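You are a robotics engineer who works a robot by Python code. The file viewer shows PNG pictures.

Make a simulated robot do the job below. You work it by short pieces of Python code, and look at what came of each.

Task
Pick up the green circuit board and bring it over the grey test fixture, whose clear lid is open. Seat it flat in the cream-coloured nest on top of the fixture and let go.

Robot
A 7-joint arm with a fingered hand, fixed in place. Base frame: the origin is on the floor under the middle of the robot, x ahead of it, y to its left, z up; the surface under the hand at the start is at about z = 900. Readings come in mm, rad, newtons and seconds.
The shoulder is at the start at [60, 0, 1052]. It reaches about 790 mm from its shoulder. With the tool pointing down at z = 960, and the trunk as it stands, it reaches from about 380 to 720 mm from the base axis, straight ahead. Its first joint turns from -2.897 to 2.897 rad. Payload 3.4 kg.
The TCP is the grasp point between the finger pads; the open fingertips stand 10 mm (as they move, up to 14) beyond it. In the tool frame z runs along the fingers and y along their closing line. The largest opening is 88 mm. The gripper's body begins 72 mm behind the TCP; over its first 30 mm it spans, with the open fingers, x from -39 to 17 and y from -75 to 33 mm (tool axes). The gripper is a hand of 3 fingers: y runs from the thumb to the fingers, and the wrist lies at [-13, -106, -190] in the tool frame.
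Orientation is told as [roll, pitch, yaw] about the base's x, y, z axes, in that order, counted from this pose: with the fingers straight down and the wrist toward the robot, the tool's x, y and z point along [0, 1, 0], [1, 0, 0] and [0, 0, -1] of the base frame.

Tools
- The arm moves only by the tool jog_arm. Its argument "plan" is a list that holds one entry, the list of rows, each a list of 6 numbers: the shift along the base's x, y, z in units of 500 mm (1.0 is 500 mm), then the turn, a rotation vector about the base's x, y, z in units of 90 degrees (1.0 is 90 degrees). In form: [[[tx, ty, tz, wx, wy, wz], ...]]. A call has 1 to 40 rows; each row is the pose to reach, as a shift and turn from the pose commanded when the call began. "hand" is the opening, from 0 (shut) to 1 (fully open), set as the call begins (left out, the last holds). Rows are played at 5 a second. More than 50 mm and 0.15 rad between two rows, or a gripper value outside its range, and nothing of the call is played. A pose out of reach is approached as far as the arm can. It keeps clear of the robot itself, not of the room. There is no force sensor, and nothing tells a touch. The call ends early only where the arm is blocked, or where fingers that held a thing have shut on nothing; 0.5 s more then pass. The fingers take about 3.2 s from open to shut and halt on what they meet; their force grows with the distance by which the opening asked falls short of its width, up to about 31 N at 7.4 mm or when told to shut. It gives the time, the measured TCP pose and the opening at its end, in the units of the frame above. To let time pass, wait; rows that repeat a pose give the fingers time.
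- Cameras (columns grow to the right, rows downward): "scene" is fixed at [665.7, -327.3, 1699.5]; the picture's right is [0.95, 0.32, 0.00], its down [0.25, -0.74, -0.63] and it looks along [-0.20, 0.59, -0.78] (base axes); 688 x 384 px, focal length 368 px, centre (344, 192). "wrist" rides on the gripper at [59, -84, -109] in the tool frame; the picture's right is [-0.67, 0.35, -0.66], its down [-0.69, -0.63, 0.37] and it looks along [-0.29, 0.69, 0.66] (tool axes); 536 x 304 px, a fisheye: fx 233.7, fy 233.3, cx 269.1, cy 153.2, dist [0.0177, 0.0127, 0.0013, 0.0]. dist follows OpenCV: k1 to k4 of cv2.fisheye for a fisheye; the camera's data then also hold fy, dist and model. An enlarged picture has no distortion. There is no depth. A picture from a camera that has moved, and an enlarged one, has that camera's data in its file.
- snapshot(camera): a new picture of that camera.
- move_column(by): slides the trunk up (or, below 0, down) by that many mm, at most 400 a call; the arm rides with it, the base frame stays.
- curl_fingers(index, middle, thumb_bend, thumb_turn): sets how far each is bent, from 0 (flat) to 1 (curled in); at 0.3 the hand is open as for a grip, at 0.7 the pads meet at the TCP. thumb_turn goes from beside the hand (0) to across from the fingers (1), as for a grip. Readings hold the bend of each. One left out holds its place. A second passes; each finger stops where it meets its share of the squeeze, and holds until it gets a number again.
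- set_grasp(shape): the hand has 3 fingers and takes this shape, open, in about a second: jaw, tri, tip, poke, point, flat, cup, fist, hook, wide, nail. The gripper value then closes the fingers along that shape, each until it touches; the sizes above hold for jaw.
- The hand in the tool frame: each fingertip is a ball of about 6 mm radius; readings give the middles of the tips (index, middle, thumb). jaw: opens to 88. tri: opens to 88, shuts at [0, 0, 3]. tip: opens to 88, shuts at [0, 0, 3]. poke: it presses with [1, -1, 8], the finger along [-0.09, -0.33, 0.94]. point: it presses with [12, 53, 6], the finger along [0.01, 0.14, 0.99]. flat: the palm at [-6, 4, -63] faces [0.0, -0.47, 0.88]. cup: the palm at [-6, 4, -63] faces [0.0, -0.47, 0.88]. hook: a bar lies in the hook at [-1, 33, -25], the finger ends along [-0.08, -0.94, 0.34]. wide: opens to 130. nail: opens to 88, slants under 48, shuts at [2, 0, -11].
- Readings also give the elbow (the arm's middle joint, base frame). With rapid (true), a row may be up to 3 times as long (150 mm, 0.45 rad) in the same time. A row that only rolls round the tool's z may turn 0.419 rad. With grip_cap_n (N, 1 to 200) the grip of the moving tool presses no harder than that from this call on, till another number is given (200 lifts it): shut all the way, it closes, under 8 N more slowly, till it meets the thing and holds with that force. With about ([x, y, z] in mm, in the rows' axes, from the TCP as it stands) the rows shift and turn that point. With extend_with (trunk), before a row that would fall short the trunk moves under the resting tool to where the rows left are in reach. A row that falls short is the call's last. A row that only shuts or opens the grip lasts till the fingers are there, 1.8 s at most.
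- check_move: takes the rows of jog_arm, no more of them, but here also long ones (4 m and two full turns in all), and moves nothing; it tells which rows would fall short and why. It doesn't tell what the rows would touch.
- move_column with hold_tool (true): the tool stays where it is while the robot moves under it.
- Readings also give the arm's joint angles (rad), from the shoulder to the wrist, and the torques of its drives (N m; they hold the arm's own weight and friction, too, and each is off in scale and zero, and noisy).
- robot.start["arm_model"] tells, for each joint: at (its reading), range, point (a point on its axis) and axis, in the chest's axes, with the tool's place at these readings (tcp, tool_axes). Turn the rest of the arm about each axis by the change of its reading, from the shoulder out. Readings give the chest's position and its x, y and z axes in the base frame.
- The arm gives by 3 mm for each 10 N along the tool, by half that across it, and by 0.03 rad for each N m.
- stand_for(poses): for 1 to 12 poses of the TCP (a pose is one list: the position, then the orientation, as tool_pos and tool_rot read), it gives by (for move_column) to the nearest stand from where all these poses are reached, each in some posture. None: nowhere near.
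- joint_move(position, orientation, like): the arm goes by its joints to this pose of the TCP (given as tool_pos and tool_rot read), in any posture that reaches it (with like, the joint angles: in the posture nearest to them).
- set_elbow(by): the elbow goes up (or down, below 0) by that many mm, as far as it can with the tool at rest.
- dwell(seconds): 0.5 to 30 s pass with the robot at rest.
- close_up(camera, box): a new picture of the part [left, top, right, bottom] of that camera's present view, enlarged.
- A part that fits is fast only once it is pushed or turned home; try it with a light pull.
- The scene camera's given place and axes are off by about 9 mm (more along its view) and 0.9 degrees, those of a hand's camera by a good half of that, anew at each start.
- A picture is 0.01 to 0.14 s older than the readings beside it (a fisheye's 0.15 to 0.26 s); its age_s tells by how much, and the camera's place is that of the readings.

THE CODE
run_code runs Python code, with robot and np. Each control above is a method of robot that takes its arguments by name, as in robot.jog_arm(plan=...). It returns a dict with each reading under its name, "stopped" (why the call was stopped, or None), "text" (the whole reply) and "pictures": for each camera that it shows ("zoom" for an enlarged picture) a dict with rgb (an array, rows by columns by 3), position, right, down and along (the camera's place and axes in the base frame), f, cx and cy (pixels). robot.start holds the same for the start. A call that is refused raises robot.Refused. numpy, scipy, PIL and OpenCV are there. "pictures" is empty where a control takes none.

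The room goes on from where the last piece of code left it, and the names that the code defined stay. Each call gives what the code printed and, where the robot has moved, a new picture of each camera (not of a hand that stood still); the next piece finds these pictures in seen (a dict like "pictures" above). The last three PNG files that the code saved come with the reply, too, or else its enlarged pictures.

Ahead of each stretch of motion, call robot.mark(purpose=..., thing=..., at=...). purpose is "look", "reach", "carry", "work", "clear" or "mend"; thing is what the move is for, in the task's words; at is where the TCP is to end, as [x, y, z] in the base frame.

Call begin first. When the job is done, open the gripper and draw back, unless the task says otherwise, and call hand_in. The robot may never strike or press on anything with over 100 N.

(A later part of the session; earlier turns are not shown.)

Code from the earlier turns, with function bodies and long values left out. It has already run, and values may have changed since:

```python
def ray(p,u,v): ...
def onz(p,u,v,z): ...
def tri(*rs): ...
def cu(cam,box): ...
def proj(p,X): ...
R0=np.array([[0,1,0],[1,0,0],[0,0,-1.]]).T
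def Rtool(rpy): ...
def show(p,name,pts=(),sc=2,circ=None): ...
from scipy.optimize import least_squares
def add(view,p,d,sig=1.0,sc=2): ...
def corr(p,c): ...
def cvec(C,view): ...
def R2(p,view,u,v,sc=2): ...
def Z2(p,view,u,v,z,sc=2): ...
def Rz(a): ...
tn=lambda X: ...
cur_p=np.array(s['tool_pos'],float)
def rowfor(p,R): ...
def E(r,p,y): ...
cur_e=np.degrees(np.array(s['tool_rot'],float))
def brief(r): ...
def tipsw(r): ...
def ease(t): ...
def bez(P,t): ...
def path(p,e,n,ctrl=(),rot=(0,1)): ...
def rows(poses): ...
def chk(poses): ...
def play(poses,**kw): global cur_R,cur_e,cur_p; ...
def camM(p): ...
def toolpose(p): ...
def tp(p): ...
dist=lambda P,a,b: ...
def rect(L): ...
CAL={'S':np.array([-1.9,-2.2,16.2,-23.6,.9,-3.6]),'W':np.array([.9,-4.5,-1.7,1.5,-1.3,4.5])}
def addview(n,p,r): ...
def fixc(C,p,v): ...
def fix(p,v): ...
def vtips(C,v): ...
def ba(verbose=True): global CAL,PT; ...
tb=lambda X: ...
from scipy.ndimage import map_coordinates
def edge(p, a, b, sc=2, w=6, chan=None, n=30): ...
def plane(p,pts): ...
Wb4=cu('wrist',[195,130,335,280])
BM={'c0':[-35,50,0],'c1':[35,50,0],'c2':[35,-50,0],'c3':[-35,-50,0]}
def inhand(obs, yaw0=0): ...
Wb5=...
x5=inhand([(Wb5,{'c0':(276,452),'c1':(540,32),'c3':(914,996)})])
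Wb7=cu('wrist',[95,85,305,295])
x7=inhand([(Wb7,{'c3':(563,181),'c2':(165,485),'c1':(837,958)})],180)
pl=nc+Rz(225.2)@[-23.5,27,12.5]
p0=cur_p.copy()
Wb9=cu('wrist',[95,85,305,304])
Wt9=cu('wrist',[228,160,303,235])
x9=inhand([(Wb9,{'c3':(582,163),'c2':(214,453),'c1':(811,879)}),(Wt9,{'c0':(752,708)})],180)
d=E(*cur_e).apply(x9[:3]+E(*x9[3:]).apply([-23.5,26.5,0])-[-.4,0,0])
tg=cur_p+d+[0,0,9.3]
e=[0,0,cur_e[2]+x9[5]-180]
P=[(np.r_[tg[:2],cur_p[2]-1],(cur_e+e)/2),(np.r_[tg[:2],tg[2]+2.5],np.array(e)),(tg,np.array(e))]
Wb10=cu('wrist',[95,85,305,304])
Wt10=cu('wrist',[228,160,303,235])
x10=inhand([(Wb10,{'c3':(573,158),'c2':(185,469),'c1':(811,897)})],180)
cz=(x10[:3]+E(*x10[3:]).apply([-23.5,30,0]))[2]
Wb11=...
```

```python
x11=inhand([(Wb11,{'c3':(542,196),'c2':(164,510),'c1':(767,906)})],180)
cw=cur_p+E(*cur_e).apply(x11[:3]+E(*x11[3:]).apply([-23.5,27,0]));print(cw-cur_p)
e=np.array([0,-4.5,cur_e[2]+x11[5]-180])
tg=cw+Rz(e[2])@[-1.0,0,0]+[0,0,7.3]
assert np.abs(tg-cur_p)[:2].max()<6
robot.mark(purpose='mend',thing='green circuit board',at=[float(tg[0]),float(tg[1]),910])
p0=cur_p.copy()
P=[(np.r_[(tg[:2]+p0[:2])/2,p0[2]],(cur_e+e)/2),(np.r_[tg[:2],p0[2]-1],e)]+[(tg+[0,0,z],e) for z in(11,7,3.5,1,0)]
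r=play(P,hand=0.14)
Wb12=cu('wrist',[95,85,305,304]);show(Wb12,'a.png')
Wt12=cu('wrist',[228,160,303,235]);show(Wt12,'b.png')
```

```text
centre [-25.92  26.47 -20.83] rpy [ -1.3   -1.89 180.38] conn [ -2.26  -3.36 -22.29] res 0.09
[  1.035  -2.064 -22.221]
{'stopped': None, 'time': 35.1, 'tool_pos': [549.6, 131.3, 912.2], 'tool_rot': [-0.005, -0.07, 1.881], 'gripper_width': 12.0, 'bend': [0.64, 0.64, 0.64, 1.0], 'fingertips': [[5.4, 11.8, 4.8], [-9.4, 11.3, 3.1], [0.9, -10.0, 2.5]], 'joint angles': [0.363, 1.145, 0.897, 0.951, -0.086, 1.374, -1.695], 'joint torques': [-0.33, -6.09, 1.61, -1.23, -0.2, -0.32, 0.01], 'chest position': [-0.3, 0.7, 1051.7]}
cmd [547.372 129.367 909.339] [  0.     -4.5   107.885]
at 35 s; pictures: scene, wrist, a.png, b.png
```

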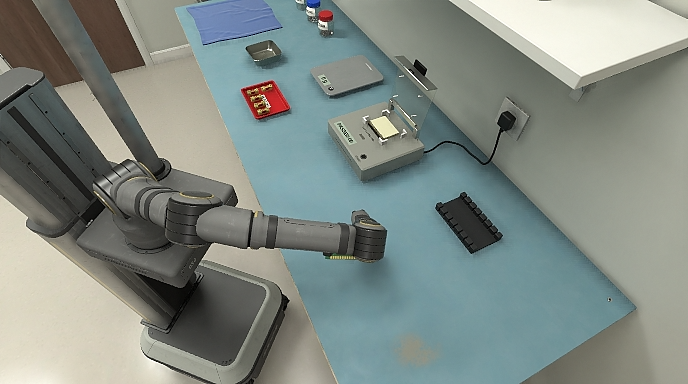

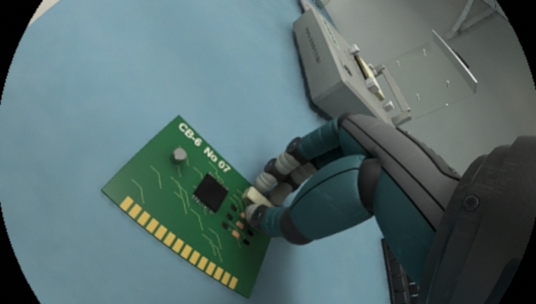

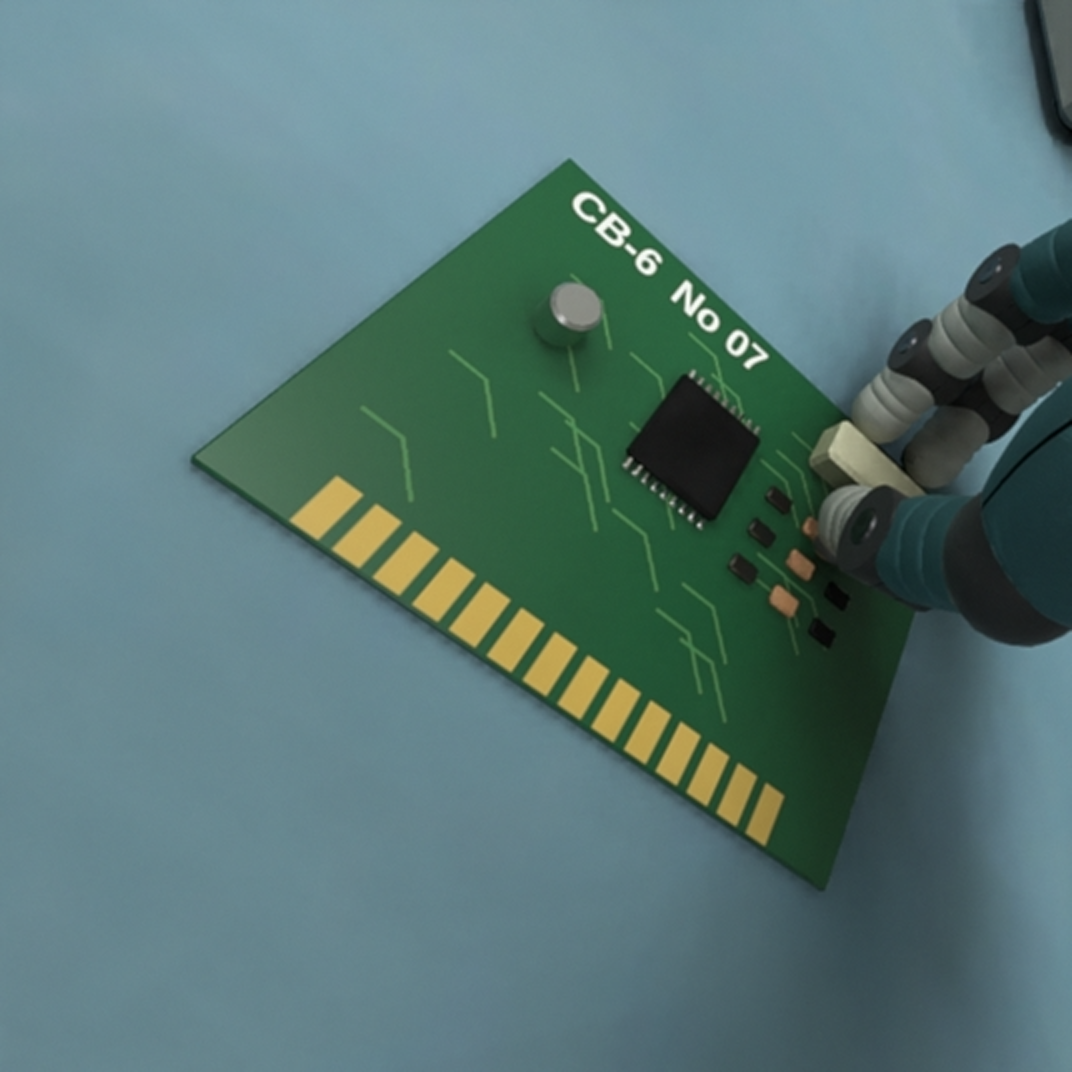

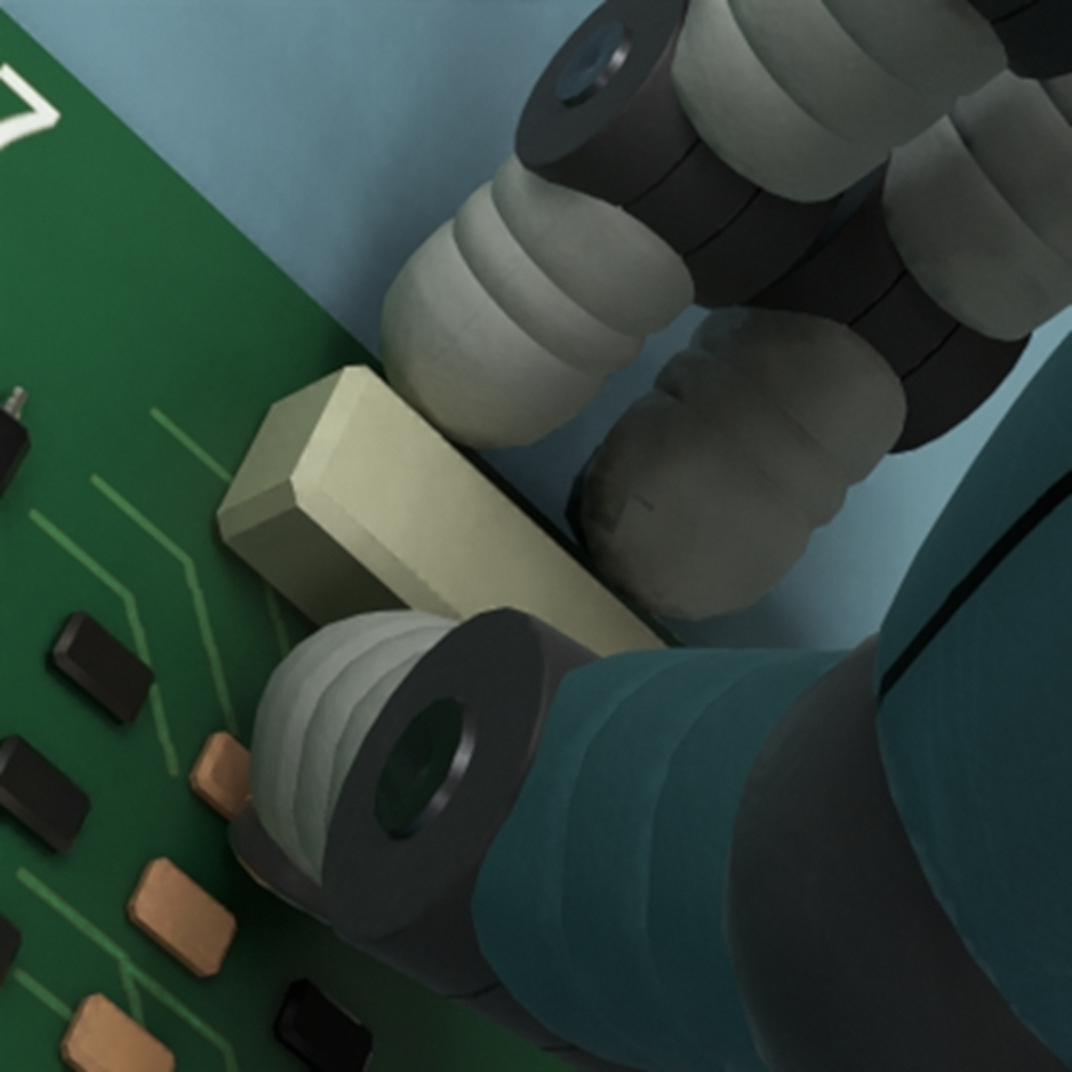

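```python
def handcam(p):
    t,Rt=toolpose(p);q=corr(p,CAL['W']);H=Rt@R0.T
    q['position']=H.T@(q['position']-t)
    for k in('right','down','along'): q[k]=H.T@q[k]
    return q
def projN(q,X):
    d=np.asarray(X,float)-q['position'];z=d@q['along']
    return np.stack([q['cx']+q['f']*(d@q['right'])/z,q['cy']+q['f']*(d@q['down'])/z],-1)
def fitboard(q,x0,level=None,name=None,skip=None):
    x=np.array(x0,float);rgb=q['rgb'].astype(float);Hh,Ww=rgb.shape[:2]
    T=lambda x,X:x[:3]+E(*x[3:]).apply(X)
    for it in range(3):
        cb=E(*x[3:]).inv().apply(q['position']-x[:3]);segs=[]
        for a,b,n in [((-35,50),(35,50),(0,1)),((35,50),(35,-50),(1,0)),((35,-50),(-35,-50),(0,-1)),((-35,-50),(-35,50),(-1,0))]:
            z=-1.6 if (cb[:2]-a)@np.array(n)>0 else 0
            for t in np.linspace(.04,.96,30):
                c=np.array(a)*(1-t)+np.array(b)*t
                if skip and skip(c): continue
                segs.append((np.r_[c,z],np.r_[np.array(b)-a,0]/100.,[0,0,1],np.r_[n,0]))
        for k in range(14):
            v=-36+72*k/13
            segs.append((np.array([28,v,0.]),np.array([0,1.,0]),[1,0,0],None))
        M=[]
        for X,dv,ch,n in segs:
            c=projN(q,T(x,X));d=projN(q,T(x,X+dv))-c;d/=np.linalg.norm(d);nn=np.array([-d[1],d[0]])
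            if not(6<c[0]<Ww-7 and 6<c[1]<Hh-7): continue
            ts=np.arange(-4,4.01,.25);im=rgb@np.array(ch,float)
            pr=np.mean([map_coordinates(im,[c[1]+k*d[1]+ts*nn[1],c[0]+k*d[0]+ts*nn[0]],order=1) for k in(-1,0,1)],0)
            if n is not None:
                ci=projN(q,T(x,X*[1,1,0]-1.2*n));col=rgb[int(np.clip(ci[1],0,Hh-1)),int(np.clip(ci[0],0,Ww-1))]
                if not col[1]>col[2]*1.12+3: continue
            if np.ptp(pr)<15: continue
            g=np.abs(np.gradient(pr));g=np.where(g>.5*g.max(),g,0);M.append((X,c+nn*(ts@g)/g.sum(),nn))
        Xs=np.array([m[0] for m in M]);U=np.array([m[1] for m in M]);Nn=np.array([m[2] for m in M])
        def f(x):
            o=((projN(q,T(x,Xs))-U)*Nn).sum(1)
            if level is not None: o=np.r_[o,(E(*x[3:]).apply([0,0,1])-level)[:2]*1000]
            return o
        so=least_squares(f,x,loss='cauchy',f_scale=.4);x=so.x
    print('centre',x[:3].round(2),'rpy',x[3:].round(2),'conn',T(x,[-23.5,30,0]).round(2),'n',len(M),'mad',np.median(np.abs(so.fun)).round(2))
    if name: show(q,name,[T(x,X) for X in Xs])
    return x
def lev(p): return (toolpose(p)[1]@R0.T).T@[0,0,1]
x12=inhand([(Wb12,{'c3':(570,157),'c2':(190,457),'c1':(824,891)})],180)
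for nm,p,x0 in [('g1 lifted',Wb4,x5),('g1 down',Wb5,x5),('try2',Wb7,x7),('9',Wb9,x9),('try3',Wb10,x10),('11',Wb11,x11),('now',Wb12,x12)]:
    print(nm,tp(p));fitboard(handcam(p),x0);xx=fitboard(handcam(p),x0,lev(p))
x12=xx
q=handcam(Wt12);ft=np.array(r['fingertips'])@R0.T
show(q,'a.png',[x12[:3]+E(*x12[3:]).apply([u,v,z]) for u in(-28,-19) for v in(16,44) for z in(0,7)])
show(q,'b.png',list(ft),circ=6)
print([E(*x12[3:]).inv().apply(t-x12[:3]) for t in ft])
```

```text
centre [-22.97  27.42  -8.8 ] rpy [ -0.59  -4.38 180.23] conn [  0.55  -2.48 -10.91] res 0.22
g1 lifted (array([646.958, -38.059, 922.234]), array([-0.014,  0.192, 22.252]))
centre [ 23.09 -29.53 -10.52] rpy [ 0.48  1.68 -0.37] conn [-0.2   0.62 -9.58] n 60 mad 0.32
centre [ 23.72 -29.86 -11.16] rpy [ 0.01  1.47 -0.34] conn [  0.41   0.28 -10.56] n 62 mad 0.26
g1 down (array([551.315, 130.707, 911.807]), array([  0.113,  -0.288, -71.77 ]))
centre [ 23.04 -29.31 -10.3 ] rpy [0.04 0.34 0.  ] conn [ -0.46   0.69 -10.14] n 83 mad 0.07
centre [ 23.08 -29.35 -10.36] rpy [-0.01  0.29 -0.02] conn [ -0.41   0.66 -10.24] n 83 mad 0.07
try2 (array([548.792, 129.878, 913.543]), array([  0.092,  -6.933, 108.84 ]))
centre [-23.63  26.78  -9.1 ] rpy [  0.07  -7.38 179.38] conn [ -0.65  -3.47 -12.08] n 122 mad 0.11
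centre [-23.61  26.8   -9.14] rpy [  0.17  -7.32 179.36] conn [ -0.63  -3.46 -12.05] n 122 mad 0.11
9 (array([547.21 , 131.242, 914.541]), array([  0.254,  -0.812, 108.408]))
centre [-20.55  26.53 -12.78] rpy [  0.1   -2.25 179.27] conn [  2.55  -3.76 -13.65] n 121 mad 0.12
centre [-20.51  26.56 -12.85] rpy [  0.28  -2.17 179.23] conn [  2.57  -3.76 -13.6 ] n 121 mad 0.14
try3 (array([547.91 , 134.506, 910.625]), array([  0.23 ,  -0.313, 107.91 ]))
centre [-23.5   27.29  -9.81] rpy [  0.31  -0.71 179.82] conn [-0.09 -2.79 -9.94] n 120 mad 0.11
centre [-23.51  27.27  -9.78] rpy [  0.23  -0.74 179.84] conn [-0.09 -2.79 -9.96] n 120 mad 0.11
11 (array([546.555, 132.557, 921.403]), array([  0.243,  -0.24 , 107.895]))
centre [-25.69  26.84 -20.94] rpy [  0.28  -0.71 180.04] conn [ -2.16  -3.14 -21.08] n 127 mad 0.12
centre [-25.69  26.84 -20.93] rpy [  0.24  -0.73 180.04] conn [ -2.17  -3.15 -21.1 ] n 127 mad 0.14
now (array([547.76 , 131.115, 911.102]), array([ -0.2  ,  -4.232, 107.917]))
centre [-22.81  27.5   -8.79] rpy [ -0.43  -4.8  180.2 ] conn [  0.7   -2.41 -10.98] n 122 mad 0.12
centre [-22.75  27.54  -8.88] rpy [ -0.21  -4.69 180.15] conn [  0.74  -2.4  -10.92] n 122 mad 0.13
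[array([-34.041,  22.207,   6.973]), array([-33.365,  36.999,   8.679]), array([-12.114,  26.647,   7.499])]
at 35 s; pictures: a.png, b.png
```

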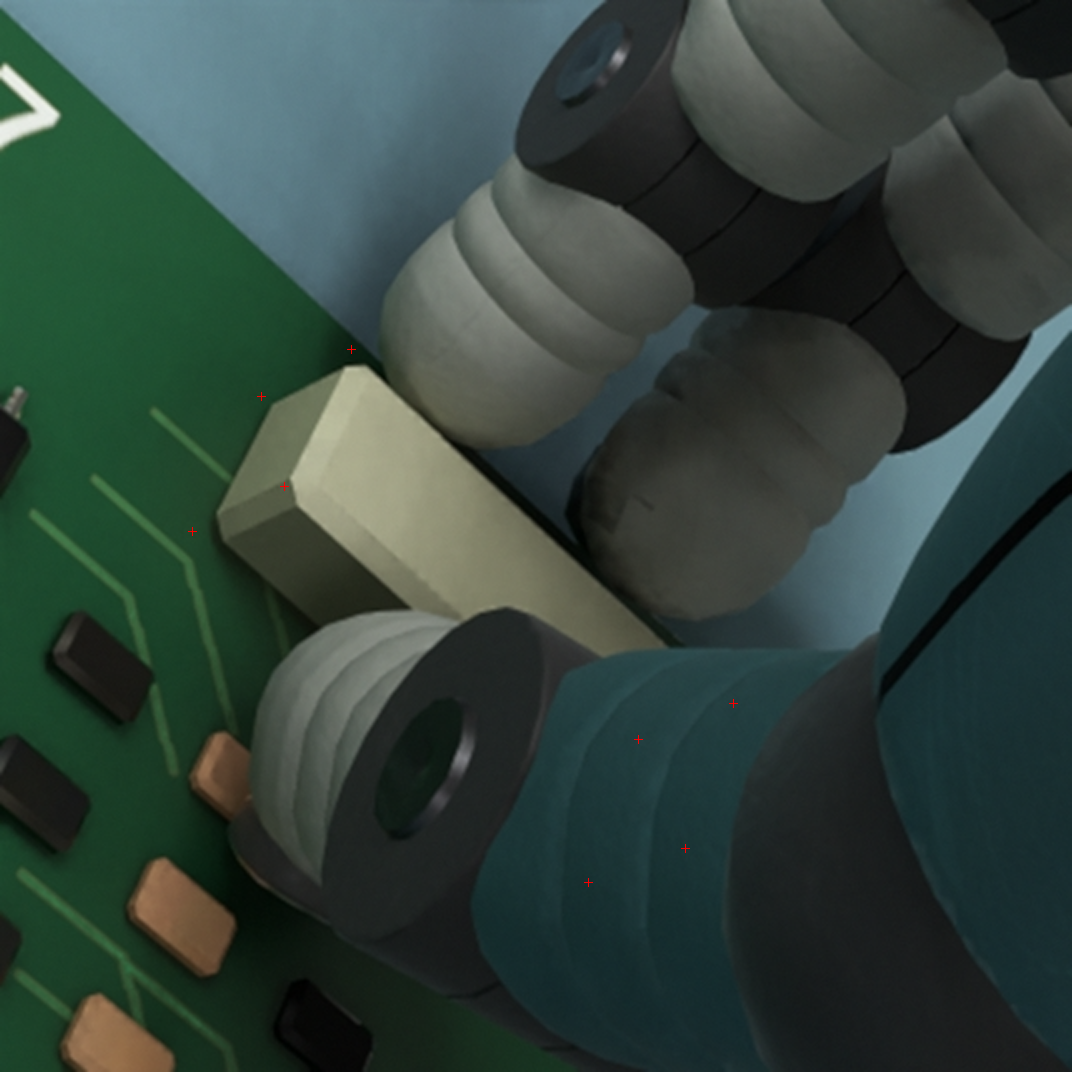

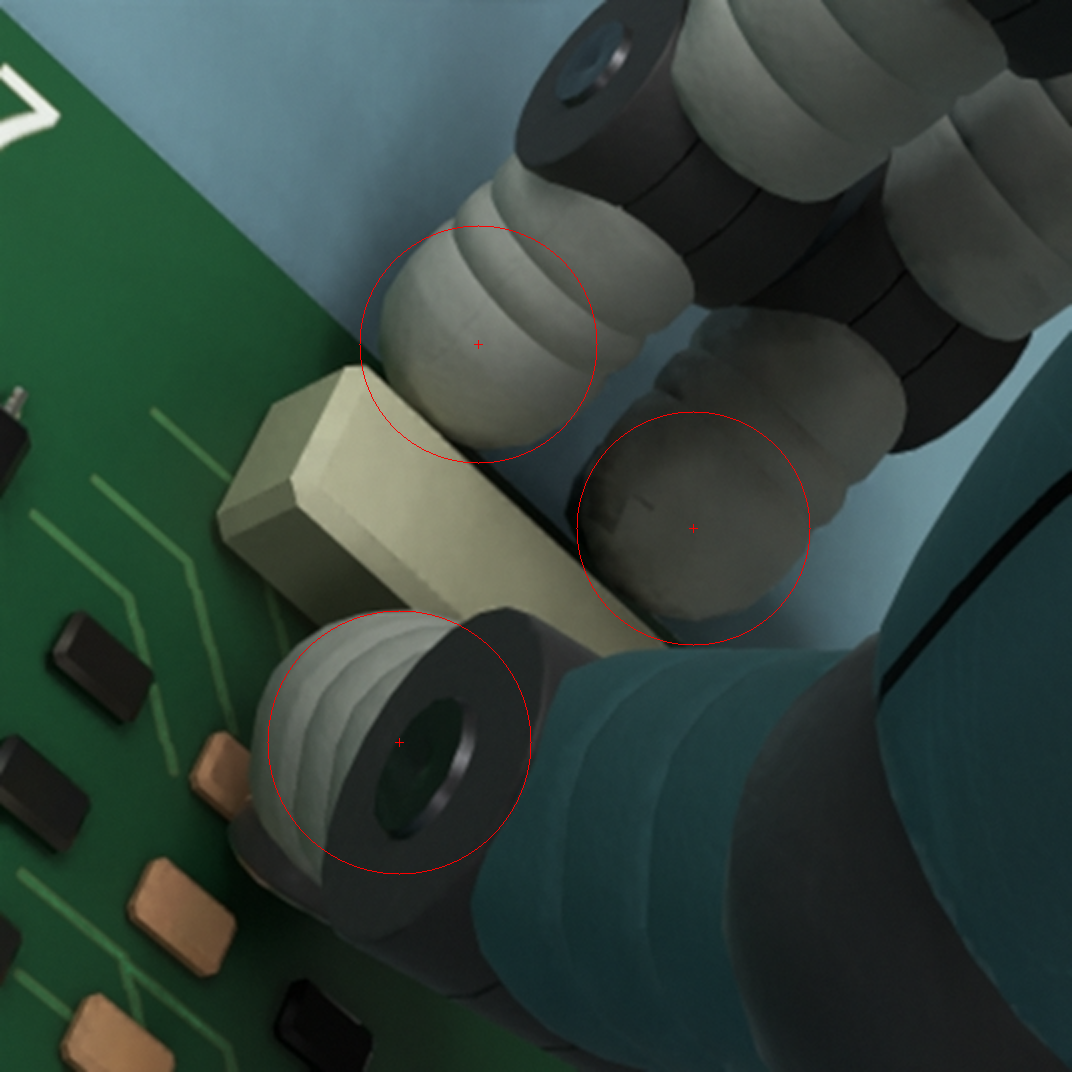

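```python
t12,Rt12=toolpose(Wb12);H=Rt12@R0.T
bw=np.array(r['tool_pos'])*.5+t12*.5+H@x12[:3];print(bw)
off=np.array([1.5,.5,-1.3])
yaw=cur_e[2]+x12[5]-180
tg=bw+Rz(yaw)@[3,0,0]+[0,0,27]-off
robot.mark(purpose='mend',thing='green circuit board',at=[float(tg[0]),float(tg[1]),900])
r=play(path(tg,[0,0,yaw],7,ctrl=[cur_p+[0,0,20],cur_p+[0,0,20]]),hand=0.5)
r=robot.set_grasp(shape='nail');brief(r);rN88=r
WN88=cu('wrist',[190,105,380,295]);show(WN88,'a.png')
r=play([(cur_p,cur_e)],hand=0.68);rN60=r
WN60=cu('wrist',[190,105,380,295]);show(WN60,'b.png')
```

```text
[529.28  101.787 901.017]
{'stopped': None, 'time': 37.0, 'tool_pos': [528.9, 102.9, 927.8], 'tool_rot': [-0.001, 0.002, 1.887], 'gripper_width': 44.2, 'bend': [0.5, 0.5, 0.5, 1.0], 'fingertips': [[4.2, 28.2, 3.5], [-8.8, 28.3, 2.7], [0.6, -29.1, 2.2]], 'joint angles': [0.471, 1.004, 0.902, 1.155, -0.091, 1.33, -1.693], 'joint torques': [-0.04, -8.66, 3.68, -2.84, 0.3, 0.04, 0.18], 'chest position': [-0.5, 0.5, 1051.4]}
cmd [526.852 104.14  929.317] [  0.      0.    108.038]
{'stopped': None, 'time': 37.9, 'tool_pos': [529.0, 102.9, 927.8], 'tool_rot': [-0.001, 0.002, 1.887], 'gripper_width': 77.7, 'bend': [0.31, 0.9, 0.34, 0.99], 'fingertips': [[1.3, 48.4, 2.0], [-7.7, -2.9, -36.0], [-0.5, -48.9, 1.1]], 'joint angles': [0.471, 1.004, 0.902, 1.154, -0.091, 1.33, -1.693], 'joint torques': [-0.15, -8.25, 3.89, -2.97, 0.36, 0.09, 0.11], 'chest position': [-0.5, 0.5, 1051.4]}
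{'stopped': None, 'time': 39.5, 'tool_pos': [529.0, 102.9, 927.8], 'tool_rot': [-0.001, 0.002, 1.887], 'gripper_width': 59.7, 'bend': [0.47, 0.93, 0.38, 1.0], 'fingertips': [[-0.1, 34.7, -4.3], [-7.9, -2.9, -39.5], [0.4, -36.7, -3.6]], 'joint angles': [0.471, 1.004, 0.902, 1.154, -0.091, 1.33, -1.693], 'joint torques': [-0.18, -8.51, 3.98, -2.93, 0.38, 0.08, 0.13], 'chest position': [-0.5, 0.5, 1051.4]}
cmd [526.852 104.14  929.317] [  0.      0.    108.038]
at 39 s; pictures: scene, wrist, a.png, b.png
```

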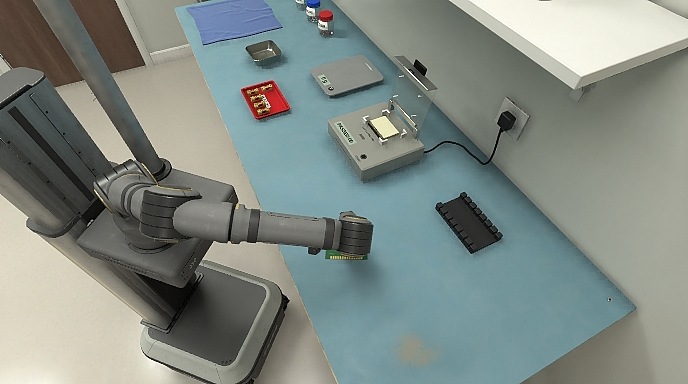

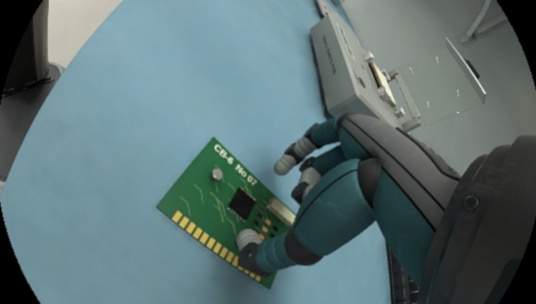

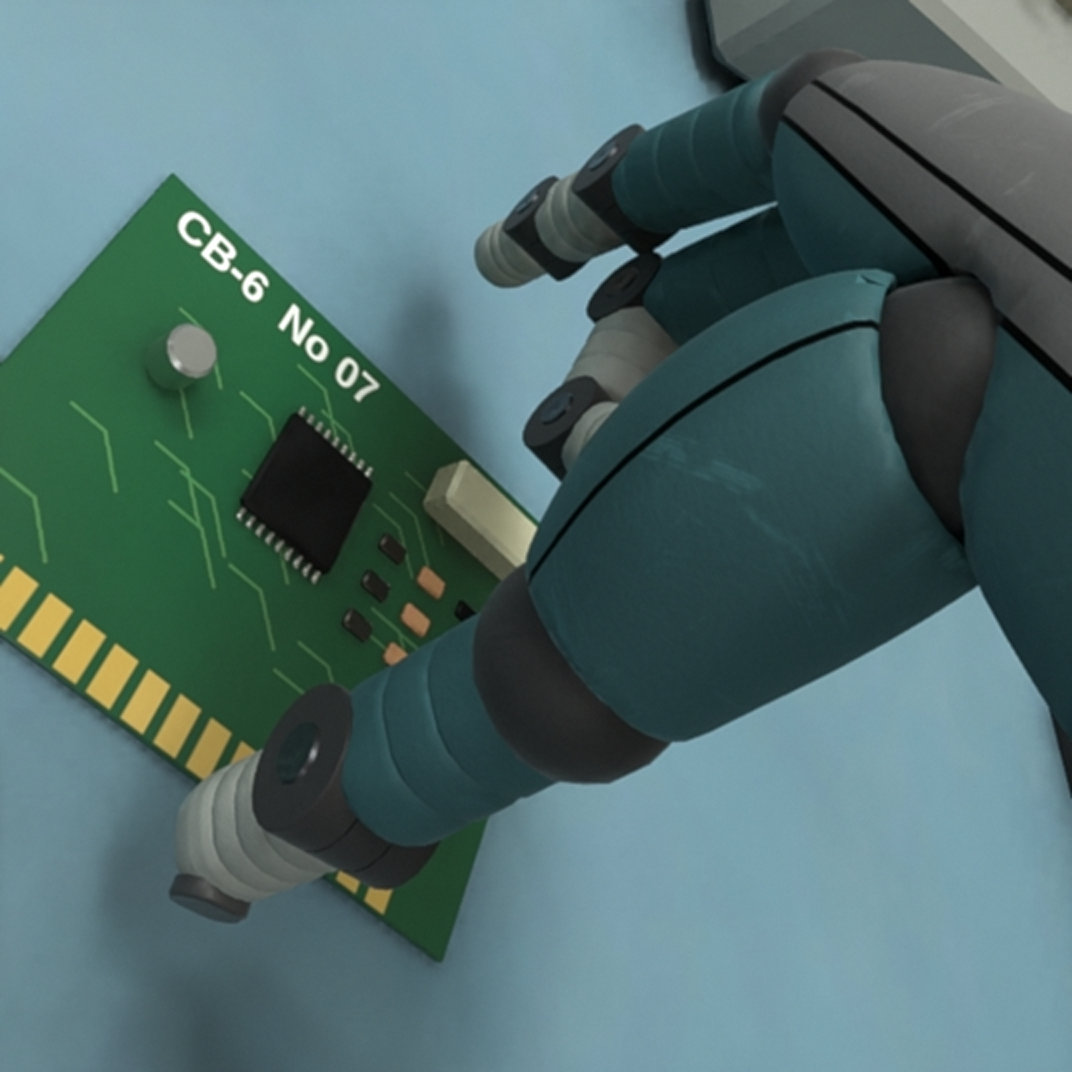

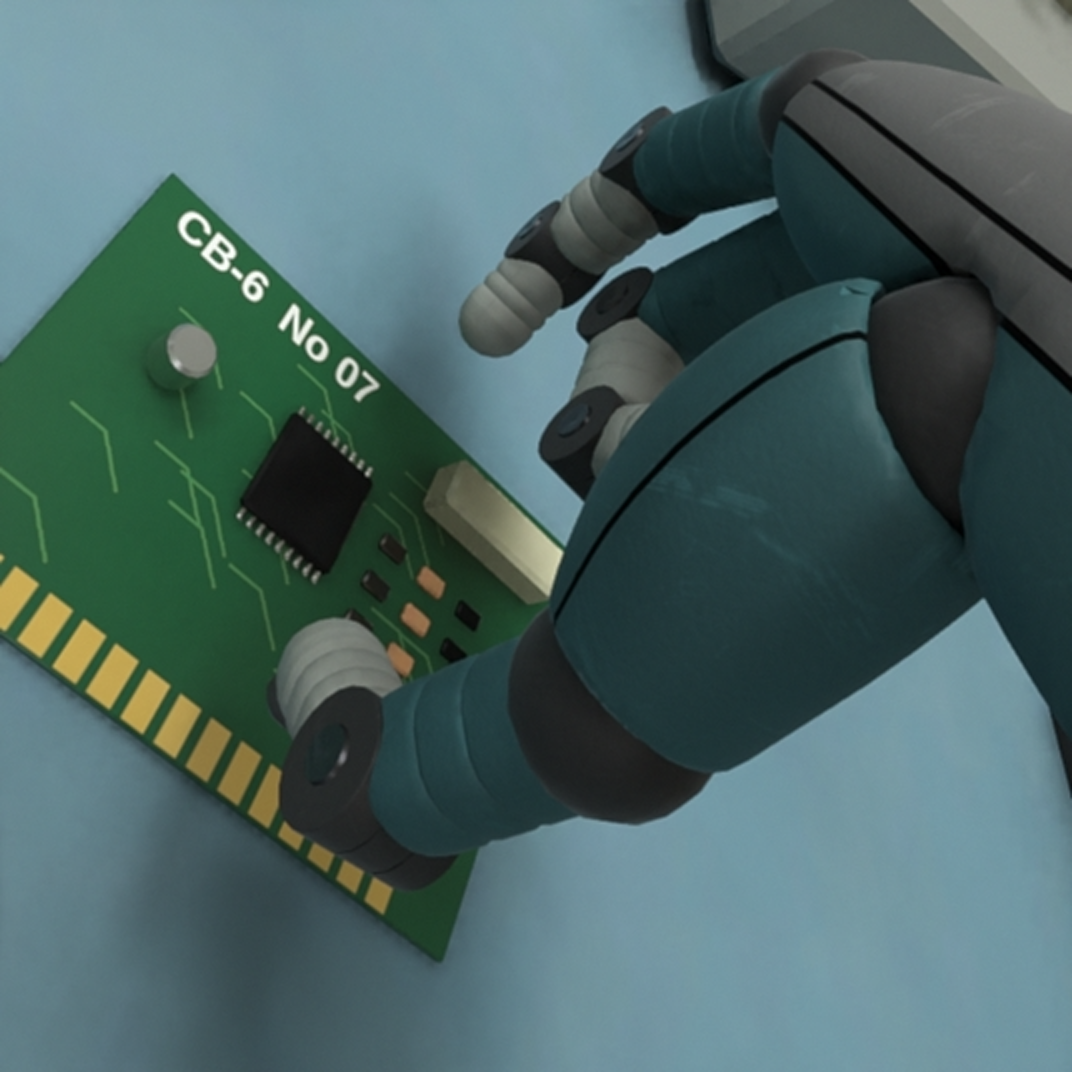

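```python
def onx(p,u,v,x):
    q=handcam(p);o,d=ray(q,(u+.5)/2-.5,(v+.5)/2-.5);o=R0.T@o;d=R0.T@d
    return o+d*(x-o[0])/d[0]
def slant(nm,p,ball,pin,xb,xp):
    b=onx(p,*ball,xb);j=onx(p,*pin,xp);d=b-j
    print(nm,b.round(1),j.round(1),'len',np.hypot(d[1],d[2]).round(1),'slant',np.degrees(np.arctan2(d[1],d[2])).round(0))
for w in (6,7,8):
    slant('thumb N60',WN60,(334,674),(329,755),0,w)
    slant('thumb N88',WN88,(237,838),(296,752),0,w)
    slant('thumb jaw12',Wt12,(385,745),(421,767),0,w)
for w in (5,6,7):
    slant('index N60',WN60,(494,321),(531,237),0,w+1.5)
    slant('index N88',WN88,(506,255),(529,204),1,w+2.5)
    slant('index jaw12',Wt12,(492,338),(590,62),5,w+5.5)
Wa=cu('wrist',[225,220,285,280]);show(Wa,'a.png')
Wb=cu('wrist',[265,128,320,183]);show(Wb,'b.png')
Wb13=cu('wrist',[140,120,320,300])
x13=fitboard(handcam(Wb13),[-3,0,-27,0,0,180],name='c.png')
x13=fitboard(handcam(Wb13),x13,name='c.png')
```

```text
thumb N60 [  0.  -29.9  -2.2] [  6.  -44.4 -18.6] len 21.9 slant 42.0
thumb N88 [  0.  -48.8   2.2] [  6.  -43.7 -12.5] len 15.5 slant -19.0
thumb jaw12 [ 0.  -8.8  5.3] [  6.  -18.1  -9.8] len 17.7 slant 31.0
thumb N60 [  0.  -29.9  -2.2] [  7.  -45.1 -20.3] len 23.6 slant 40.0
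thumb N88 [  0.  -48.8   2.2] [  7.  -44.4 -14.3] len 17.0 slant -15.0
thumb jaw12 [ 0.  -8.8  5.3] [  7.  -19.2 -11.6] len 19.9 slant 32.0
thumb N60 [  0.  -29.9  -2.2] [  8.  -45.8 -21.9] len 25.4 slant 39.0
thumb N88 [  0.  -48.8   2.2] [  8.  -45.1 -16. ] len 18.6 slant -12.0
thumb jaw12 [ 0.  -8.8  5.3] [  8.  -20.4 -13.4] len 22.0 slant 32.0
index N60 [ 0.  31.4 -1.7] [  6.5  38.5 -12.9] len 13.2 slant -32.0
index N88 [ 1.  48.9  2.2] [ 7.5 47.9 -9.6] len 11.9 slant 5.0
index jaw12 [ 5.  12.4  4.5] [10.5 24.3 -2.4] len 13.8 slant -60.0
index N60 [ 0.  31.4 -1.7] [  7.5  36.2 -14.7] len 13.9 slant -21.0
index N88 [ 1.  48.9  2.2] [  8.5  45.5 -11.5] len 14.2 slant 14.0
index jaw12 [ 5.  12.4  4.5] [11.5 22.2 -4.6] len 13.3 slant -47.0
index N60 [ 0.  31.4 -1.7] [  8.5  34.  -16.5] len 15.0 slant -10.0
index N88 [ 1.  48.9  2.2] [  9.5  43.  -13.4] len 16.7 slant 21.0
index jaw12 [ 5.  12.4  4.5] [12.5 20.1 -6.7] len 13.6 slant -34.0
centre [ -2.13  -0.92 -29.05] rpy [ -0.42   2.03 180.08] conn [ 21.4  -30.89 -28.44] n 106 mad 0.11
centre [ -2.12  -0.92 -29.08] rpy [ -0.41   2.06 180.08] conn [ 21.42 -30.89 -28.45] n 106 mad 0.1
at 39 s; pictures: a.png, b.png, c.png
```

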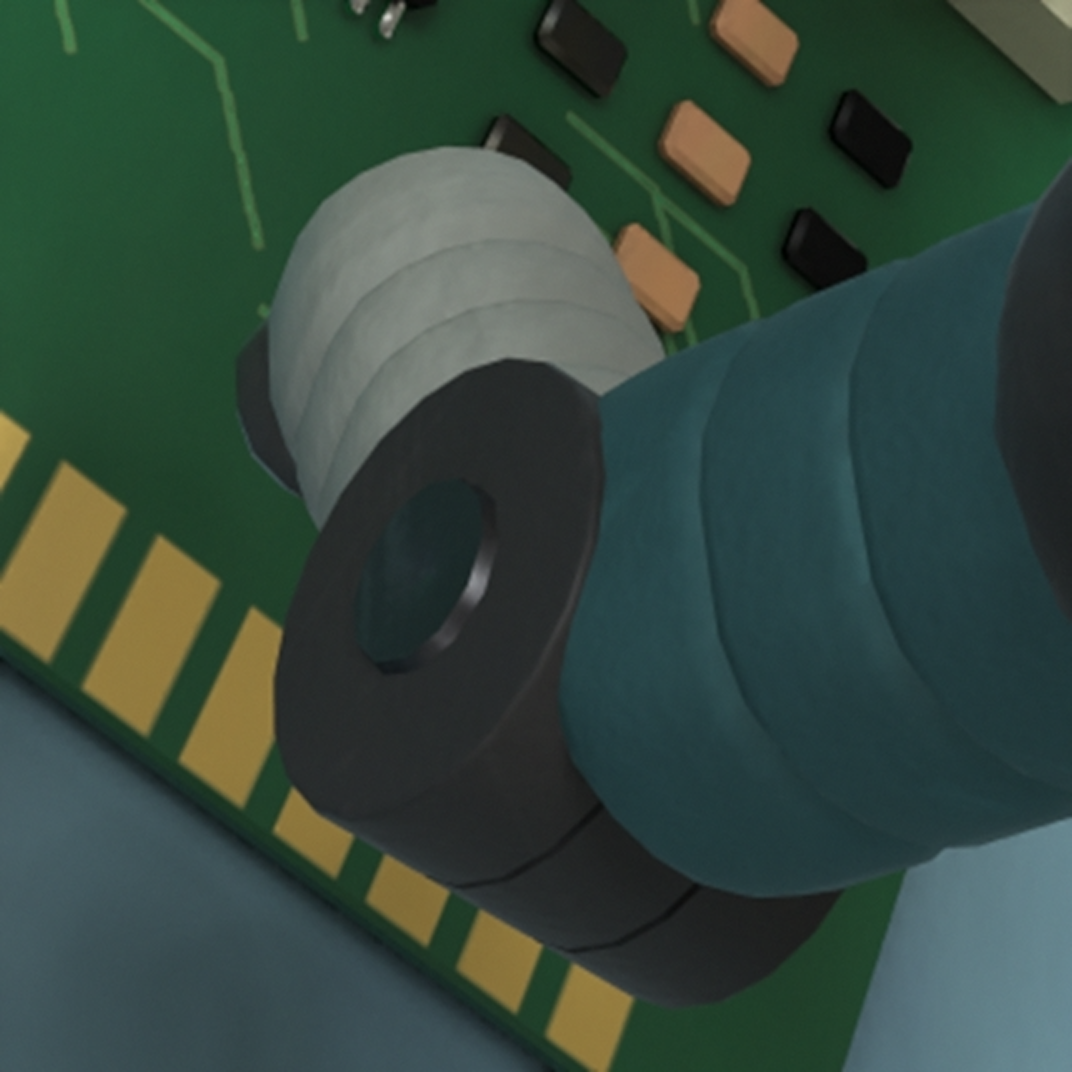

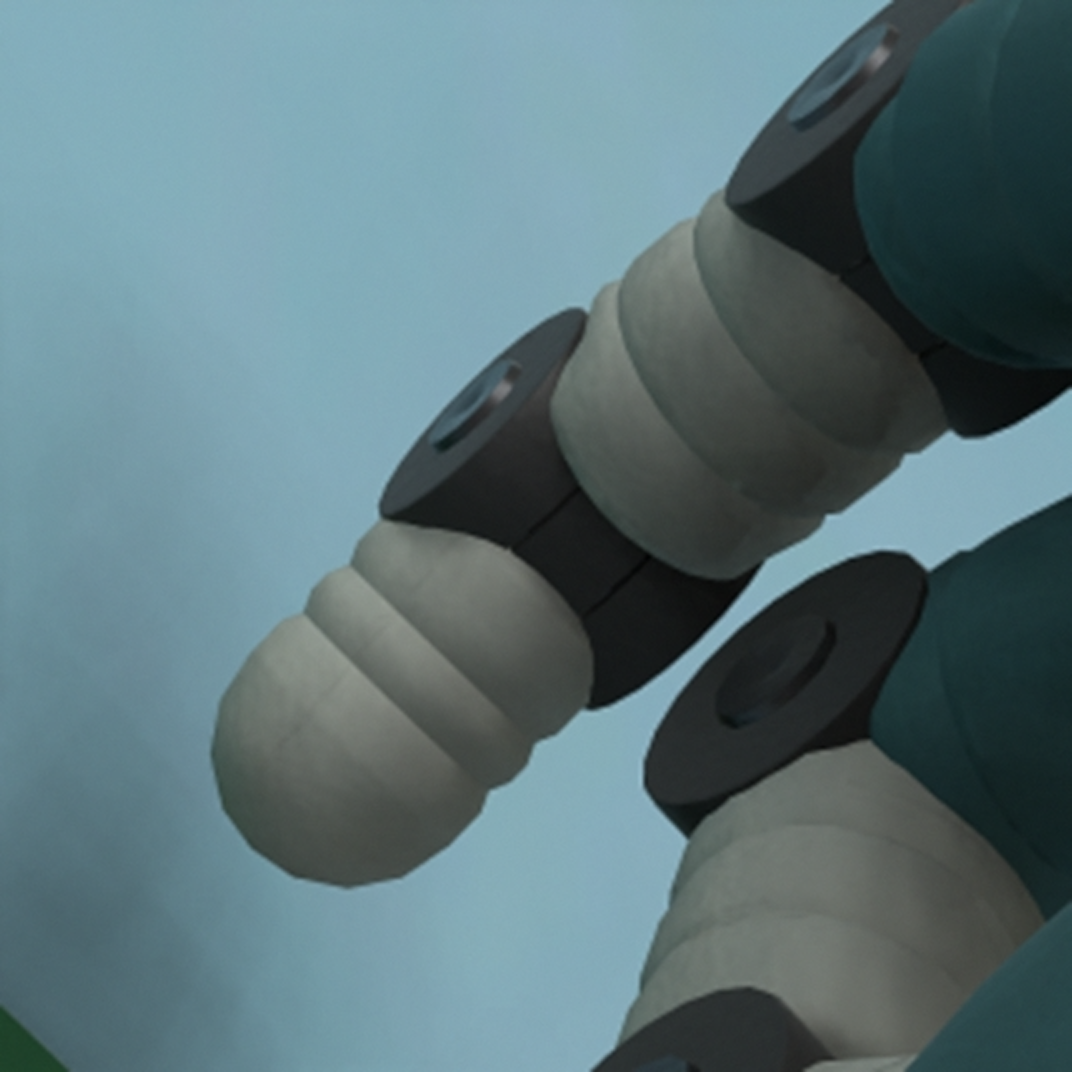

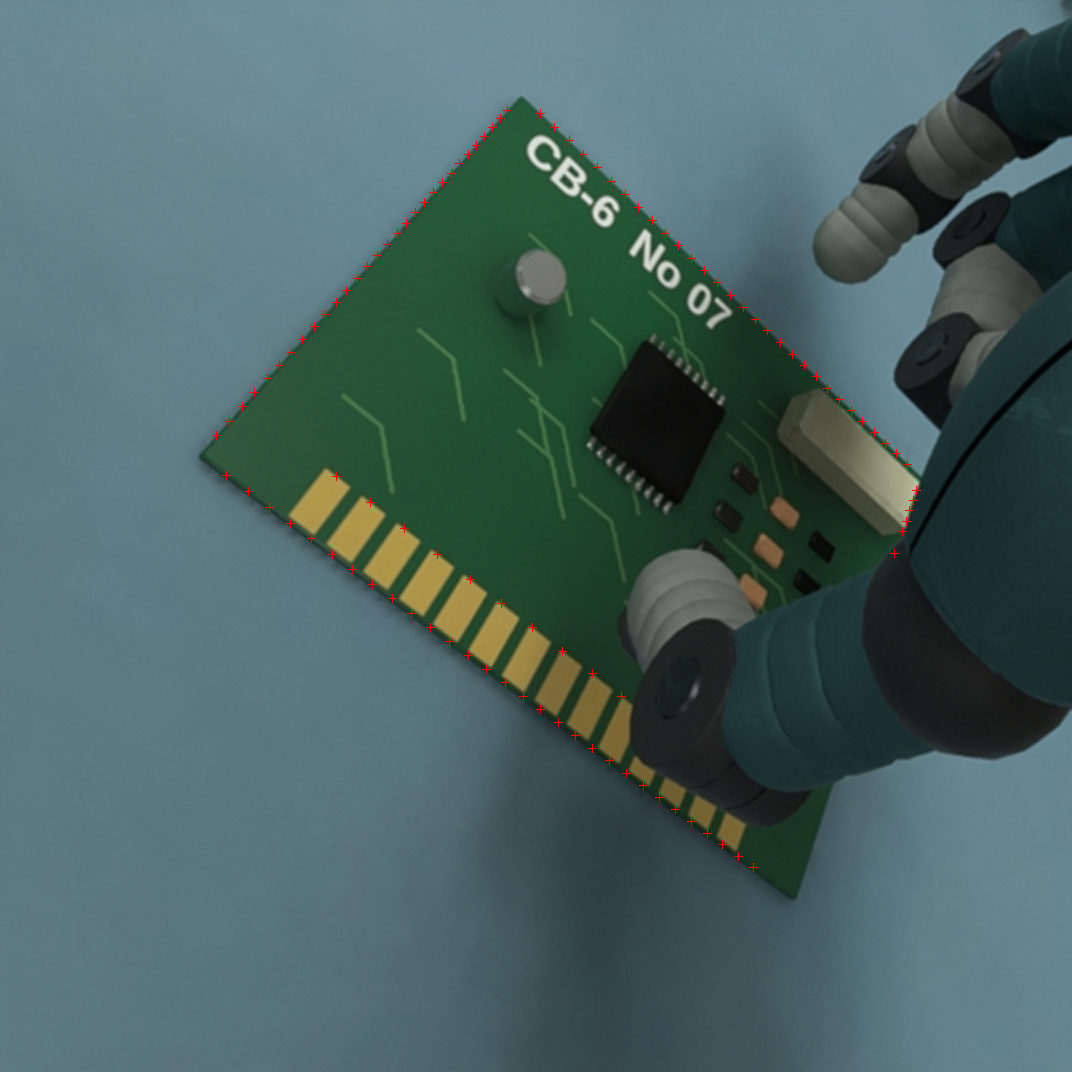

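```python
ft=np.array(r['fingertips'])@R0.T
Wc=cu('wrist',[190,105,380,295])
show(handcam(Wc),'a.png',list(ft),circ=6)
show(handcam(WN88),'b.png',list(np.array(rN88['fingertips'])@R0.T),circ=6)
x13=inhand([(Wb13,{'c3':(521,95),'c2':(199,457),'c1':(796,899)})],180)
x13=fitboard(handcam(Wb13),x13)
print(robot.check_move(plan=[rows([(cur_p,cur_e)])])['text'])
```

```text
centre [ -2.76   1.94 -24.85] rpy [ 24.37  21.71 182.01] conn [ 15.44 -24.77  -4.66] res 1.22
centre [ -2.37   2.61 -25.65] rpy [ 26.21  21.3  181.81] conn [ 15.56 -23.75  -4.77] n 76 mad 0.19
every row is in reach
fingertips at the last pose, as now bent (base frame): [[517.0, 137.0, 932.0], [537.0, 103.0, 968.0], [539.0, 69.0, 932.0]]
at 39 s; pictures: scene, wrist, a.png, b.png
```

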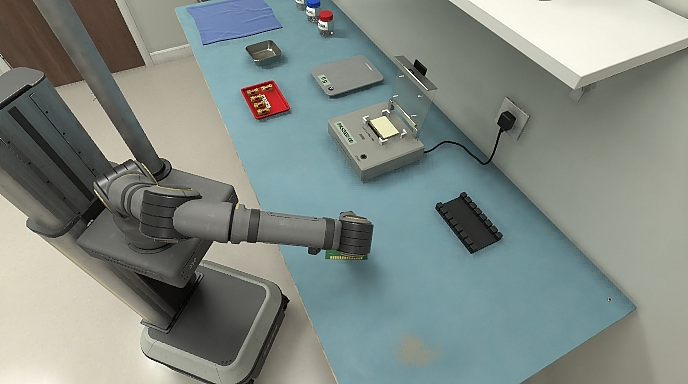

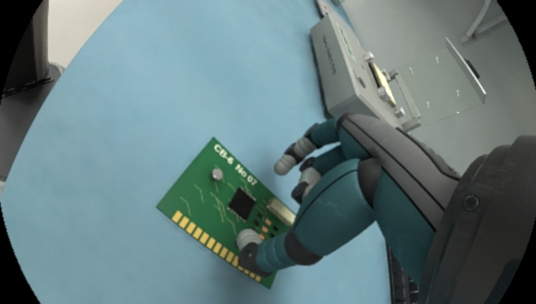

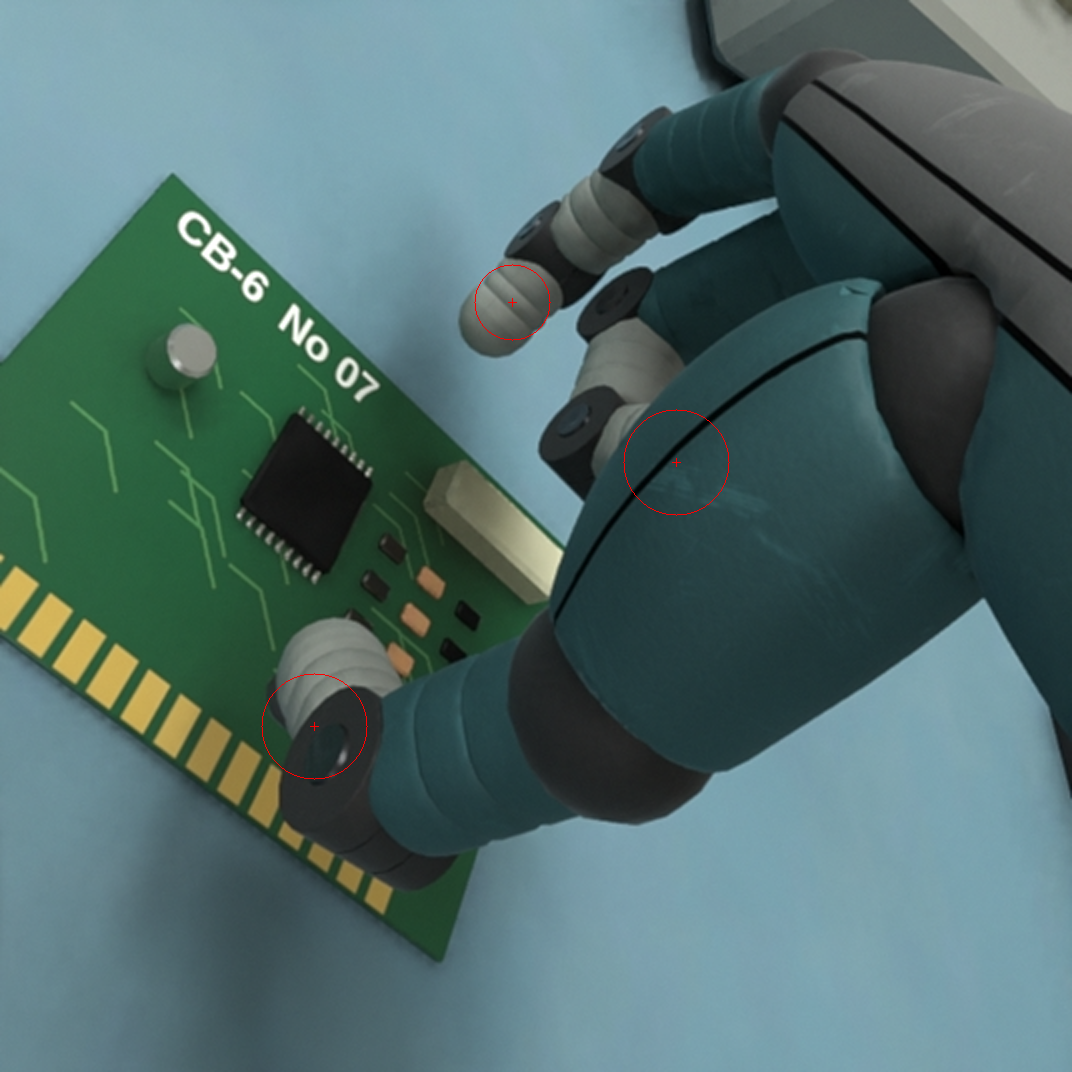

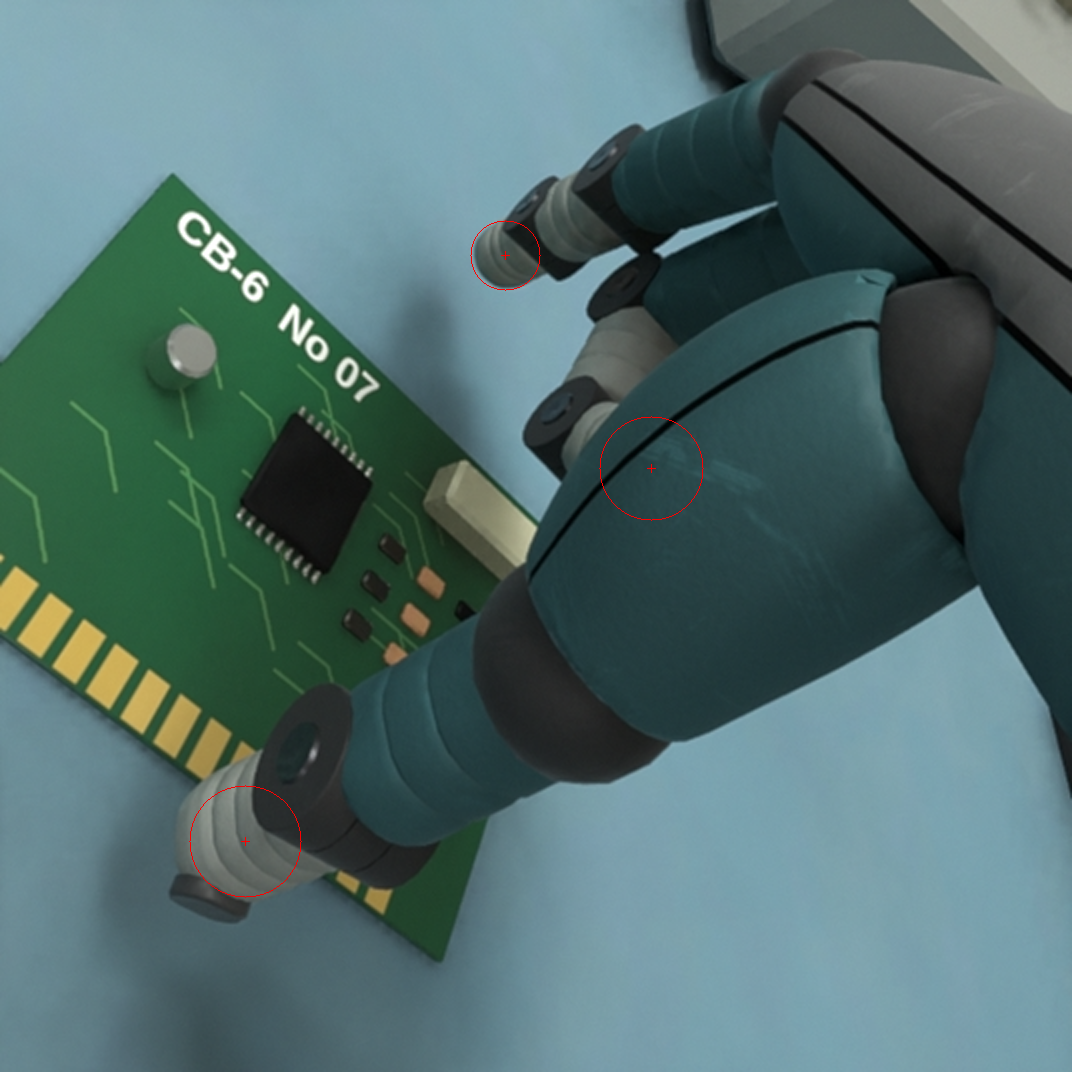

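```python
def seed(p,d):
    q=handcam(p);L=lev(p)
    def f(x):
        o=[projN(q,x[:3]+E(*x[3:]).apply(BM[n]))-((np.array(uv)+.5)/2-.5) for n,uv in d.items()]
        return np.r_[np.concatenate(o),(E(*x[3:]).apply([0,0,1])-L)[:2]*300]
    return least_squares(f,[0,0,-20,0,0,180]).x
x13=seed(Wb13,{'c3':(521,95),'c2':(199,457),'c1':(796,899)});print(x13)
x13=fitboard(handcam(Wb13),x13)
assert abs(x13[4])<1.5 and abs(x13[3])<1.5
d=E(*cur_e).apply(x13[:3]+E(*x13[3:]).apply([0,1,0])-[-.6,.8,0]);print(d)
assert np.abs(d[:2]).max()<6 and -30<d[2]<-23
r=play(path(cur_p+d+[0,0,7.5],[0,0,cur_e[2]+x13[5]-180],4))
Wb14=cu('wrist',[140,105,335,300]);ft=np.array(r['fingertips'])@R0.T
x14=fitboard(handcam(Wb14),np.r_[-.6,1.8,-7.5,x13[3:5],180]);x14=fitboard(handcam(Wb14),x14,name='a.png')
show(handcam(Wb14),'b.png',list(ft),circ=6)
```

```text
[ -4.16   -0.59  -25.37    0.      0.104 180.051]
centre [ -3.96  -0.62 -25.43] rpy [ -0.21  -0.37 179.85] conn [ 19.46 -30.68 -25.68] n 108 mad 0.13
[  3.34   -2.451 -25.43 ]
{'stopped': None, 'time': 40.8, 'tool_pos': [530.0, 101.0, 909.4], 'tool_rot': [0.0, 0.002, 1.887], 'gripper_width': 59.6, 'bend': [0.46, 0.93, 0.38, 1.0], 'fingertips': [[0.4, 36.0, -3.7], [-7.9, -2.9, -39.5], [0.6, -36.2, -4.9]], 'joint angles': [0.464, 1.04, 0.887, 1.145, -0.103, 1.309, -1.712], 'joint torques': [0.42, -8.55, 3.97, -2.81, 0.37, 0.01, 0.09], 'chest position': [-0.5, 0.5, 1051.4]}
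cmd [530.192 101.689 911.387] [  0.      0.    107.891]
centre [-2.71  2.21 -7.15] rpy [  0.76  -5.41 179.48] conn [ 20.44 -28.    -8.97] n 60 mad 0.11
centre [-2.94  2.23 -6.8 ] rpy [  0.81  -5.64 179.46] conn [ 20.21 -27.98  -8.69] n 60 mad 0.11
at 41 s; pictures: scene, wrist, a.png, b.png
```

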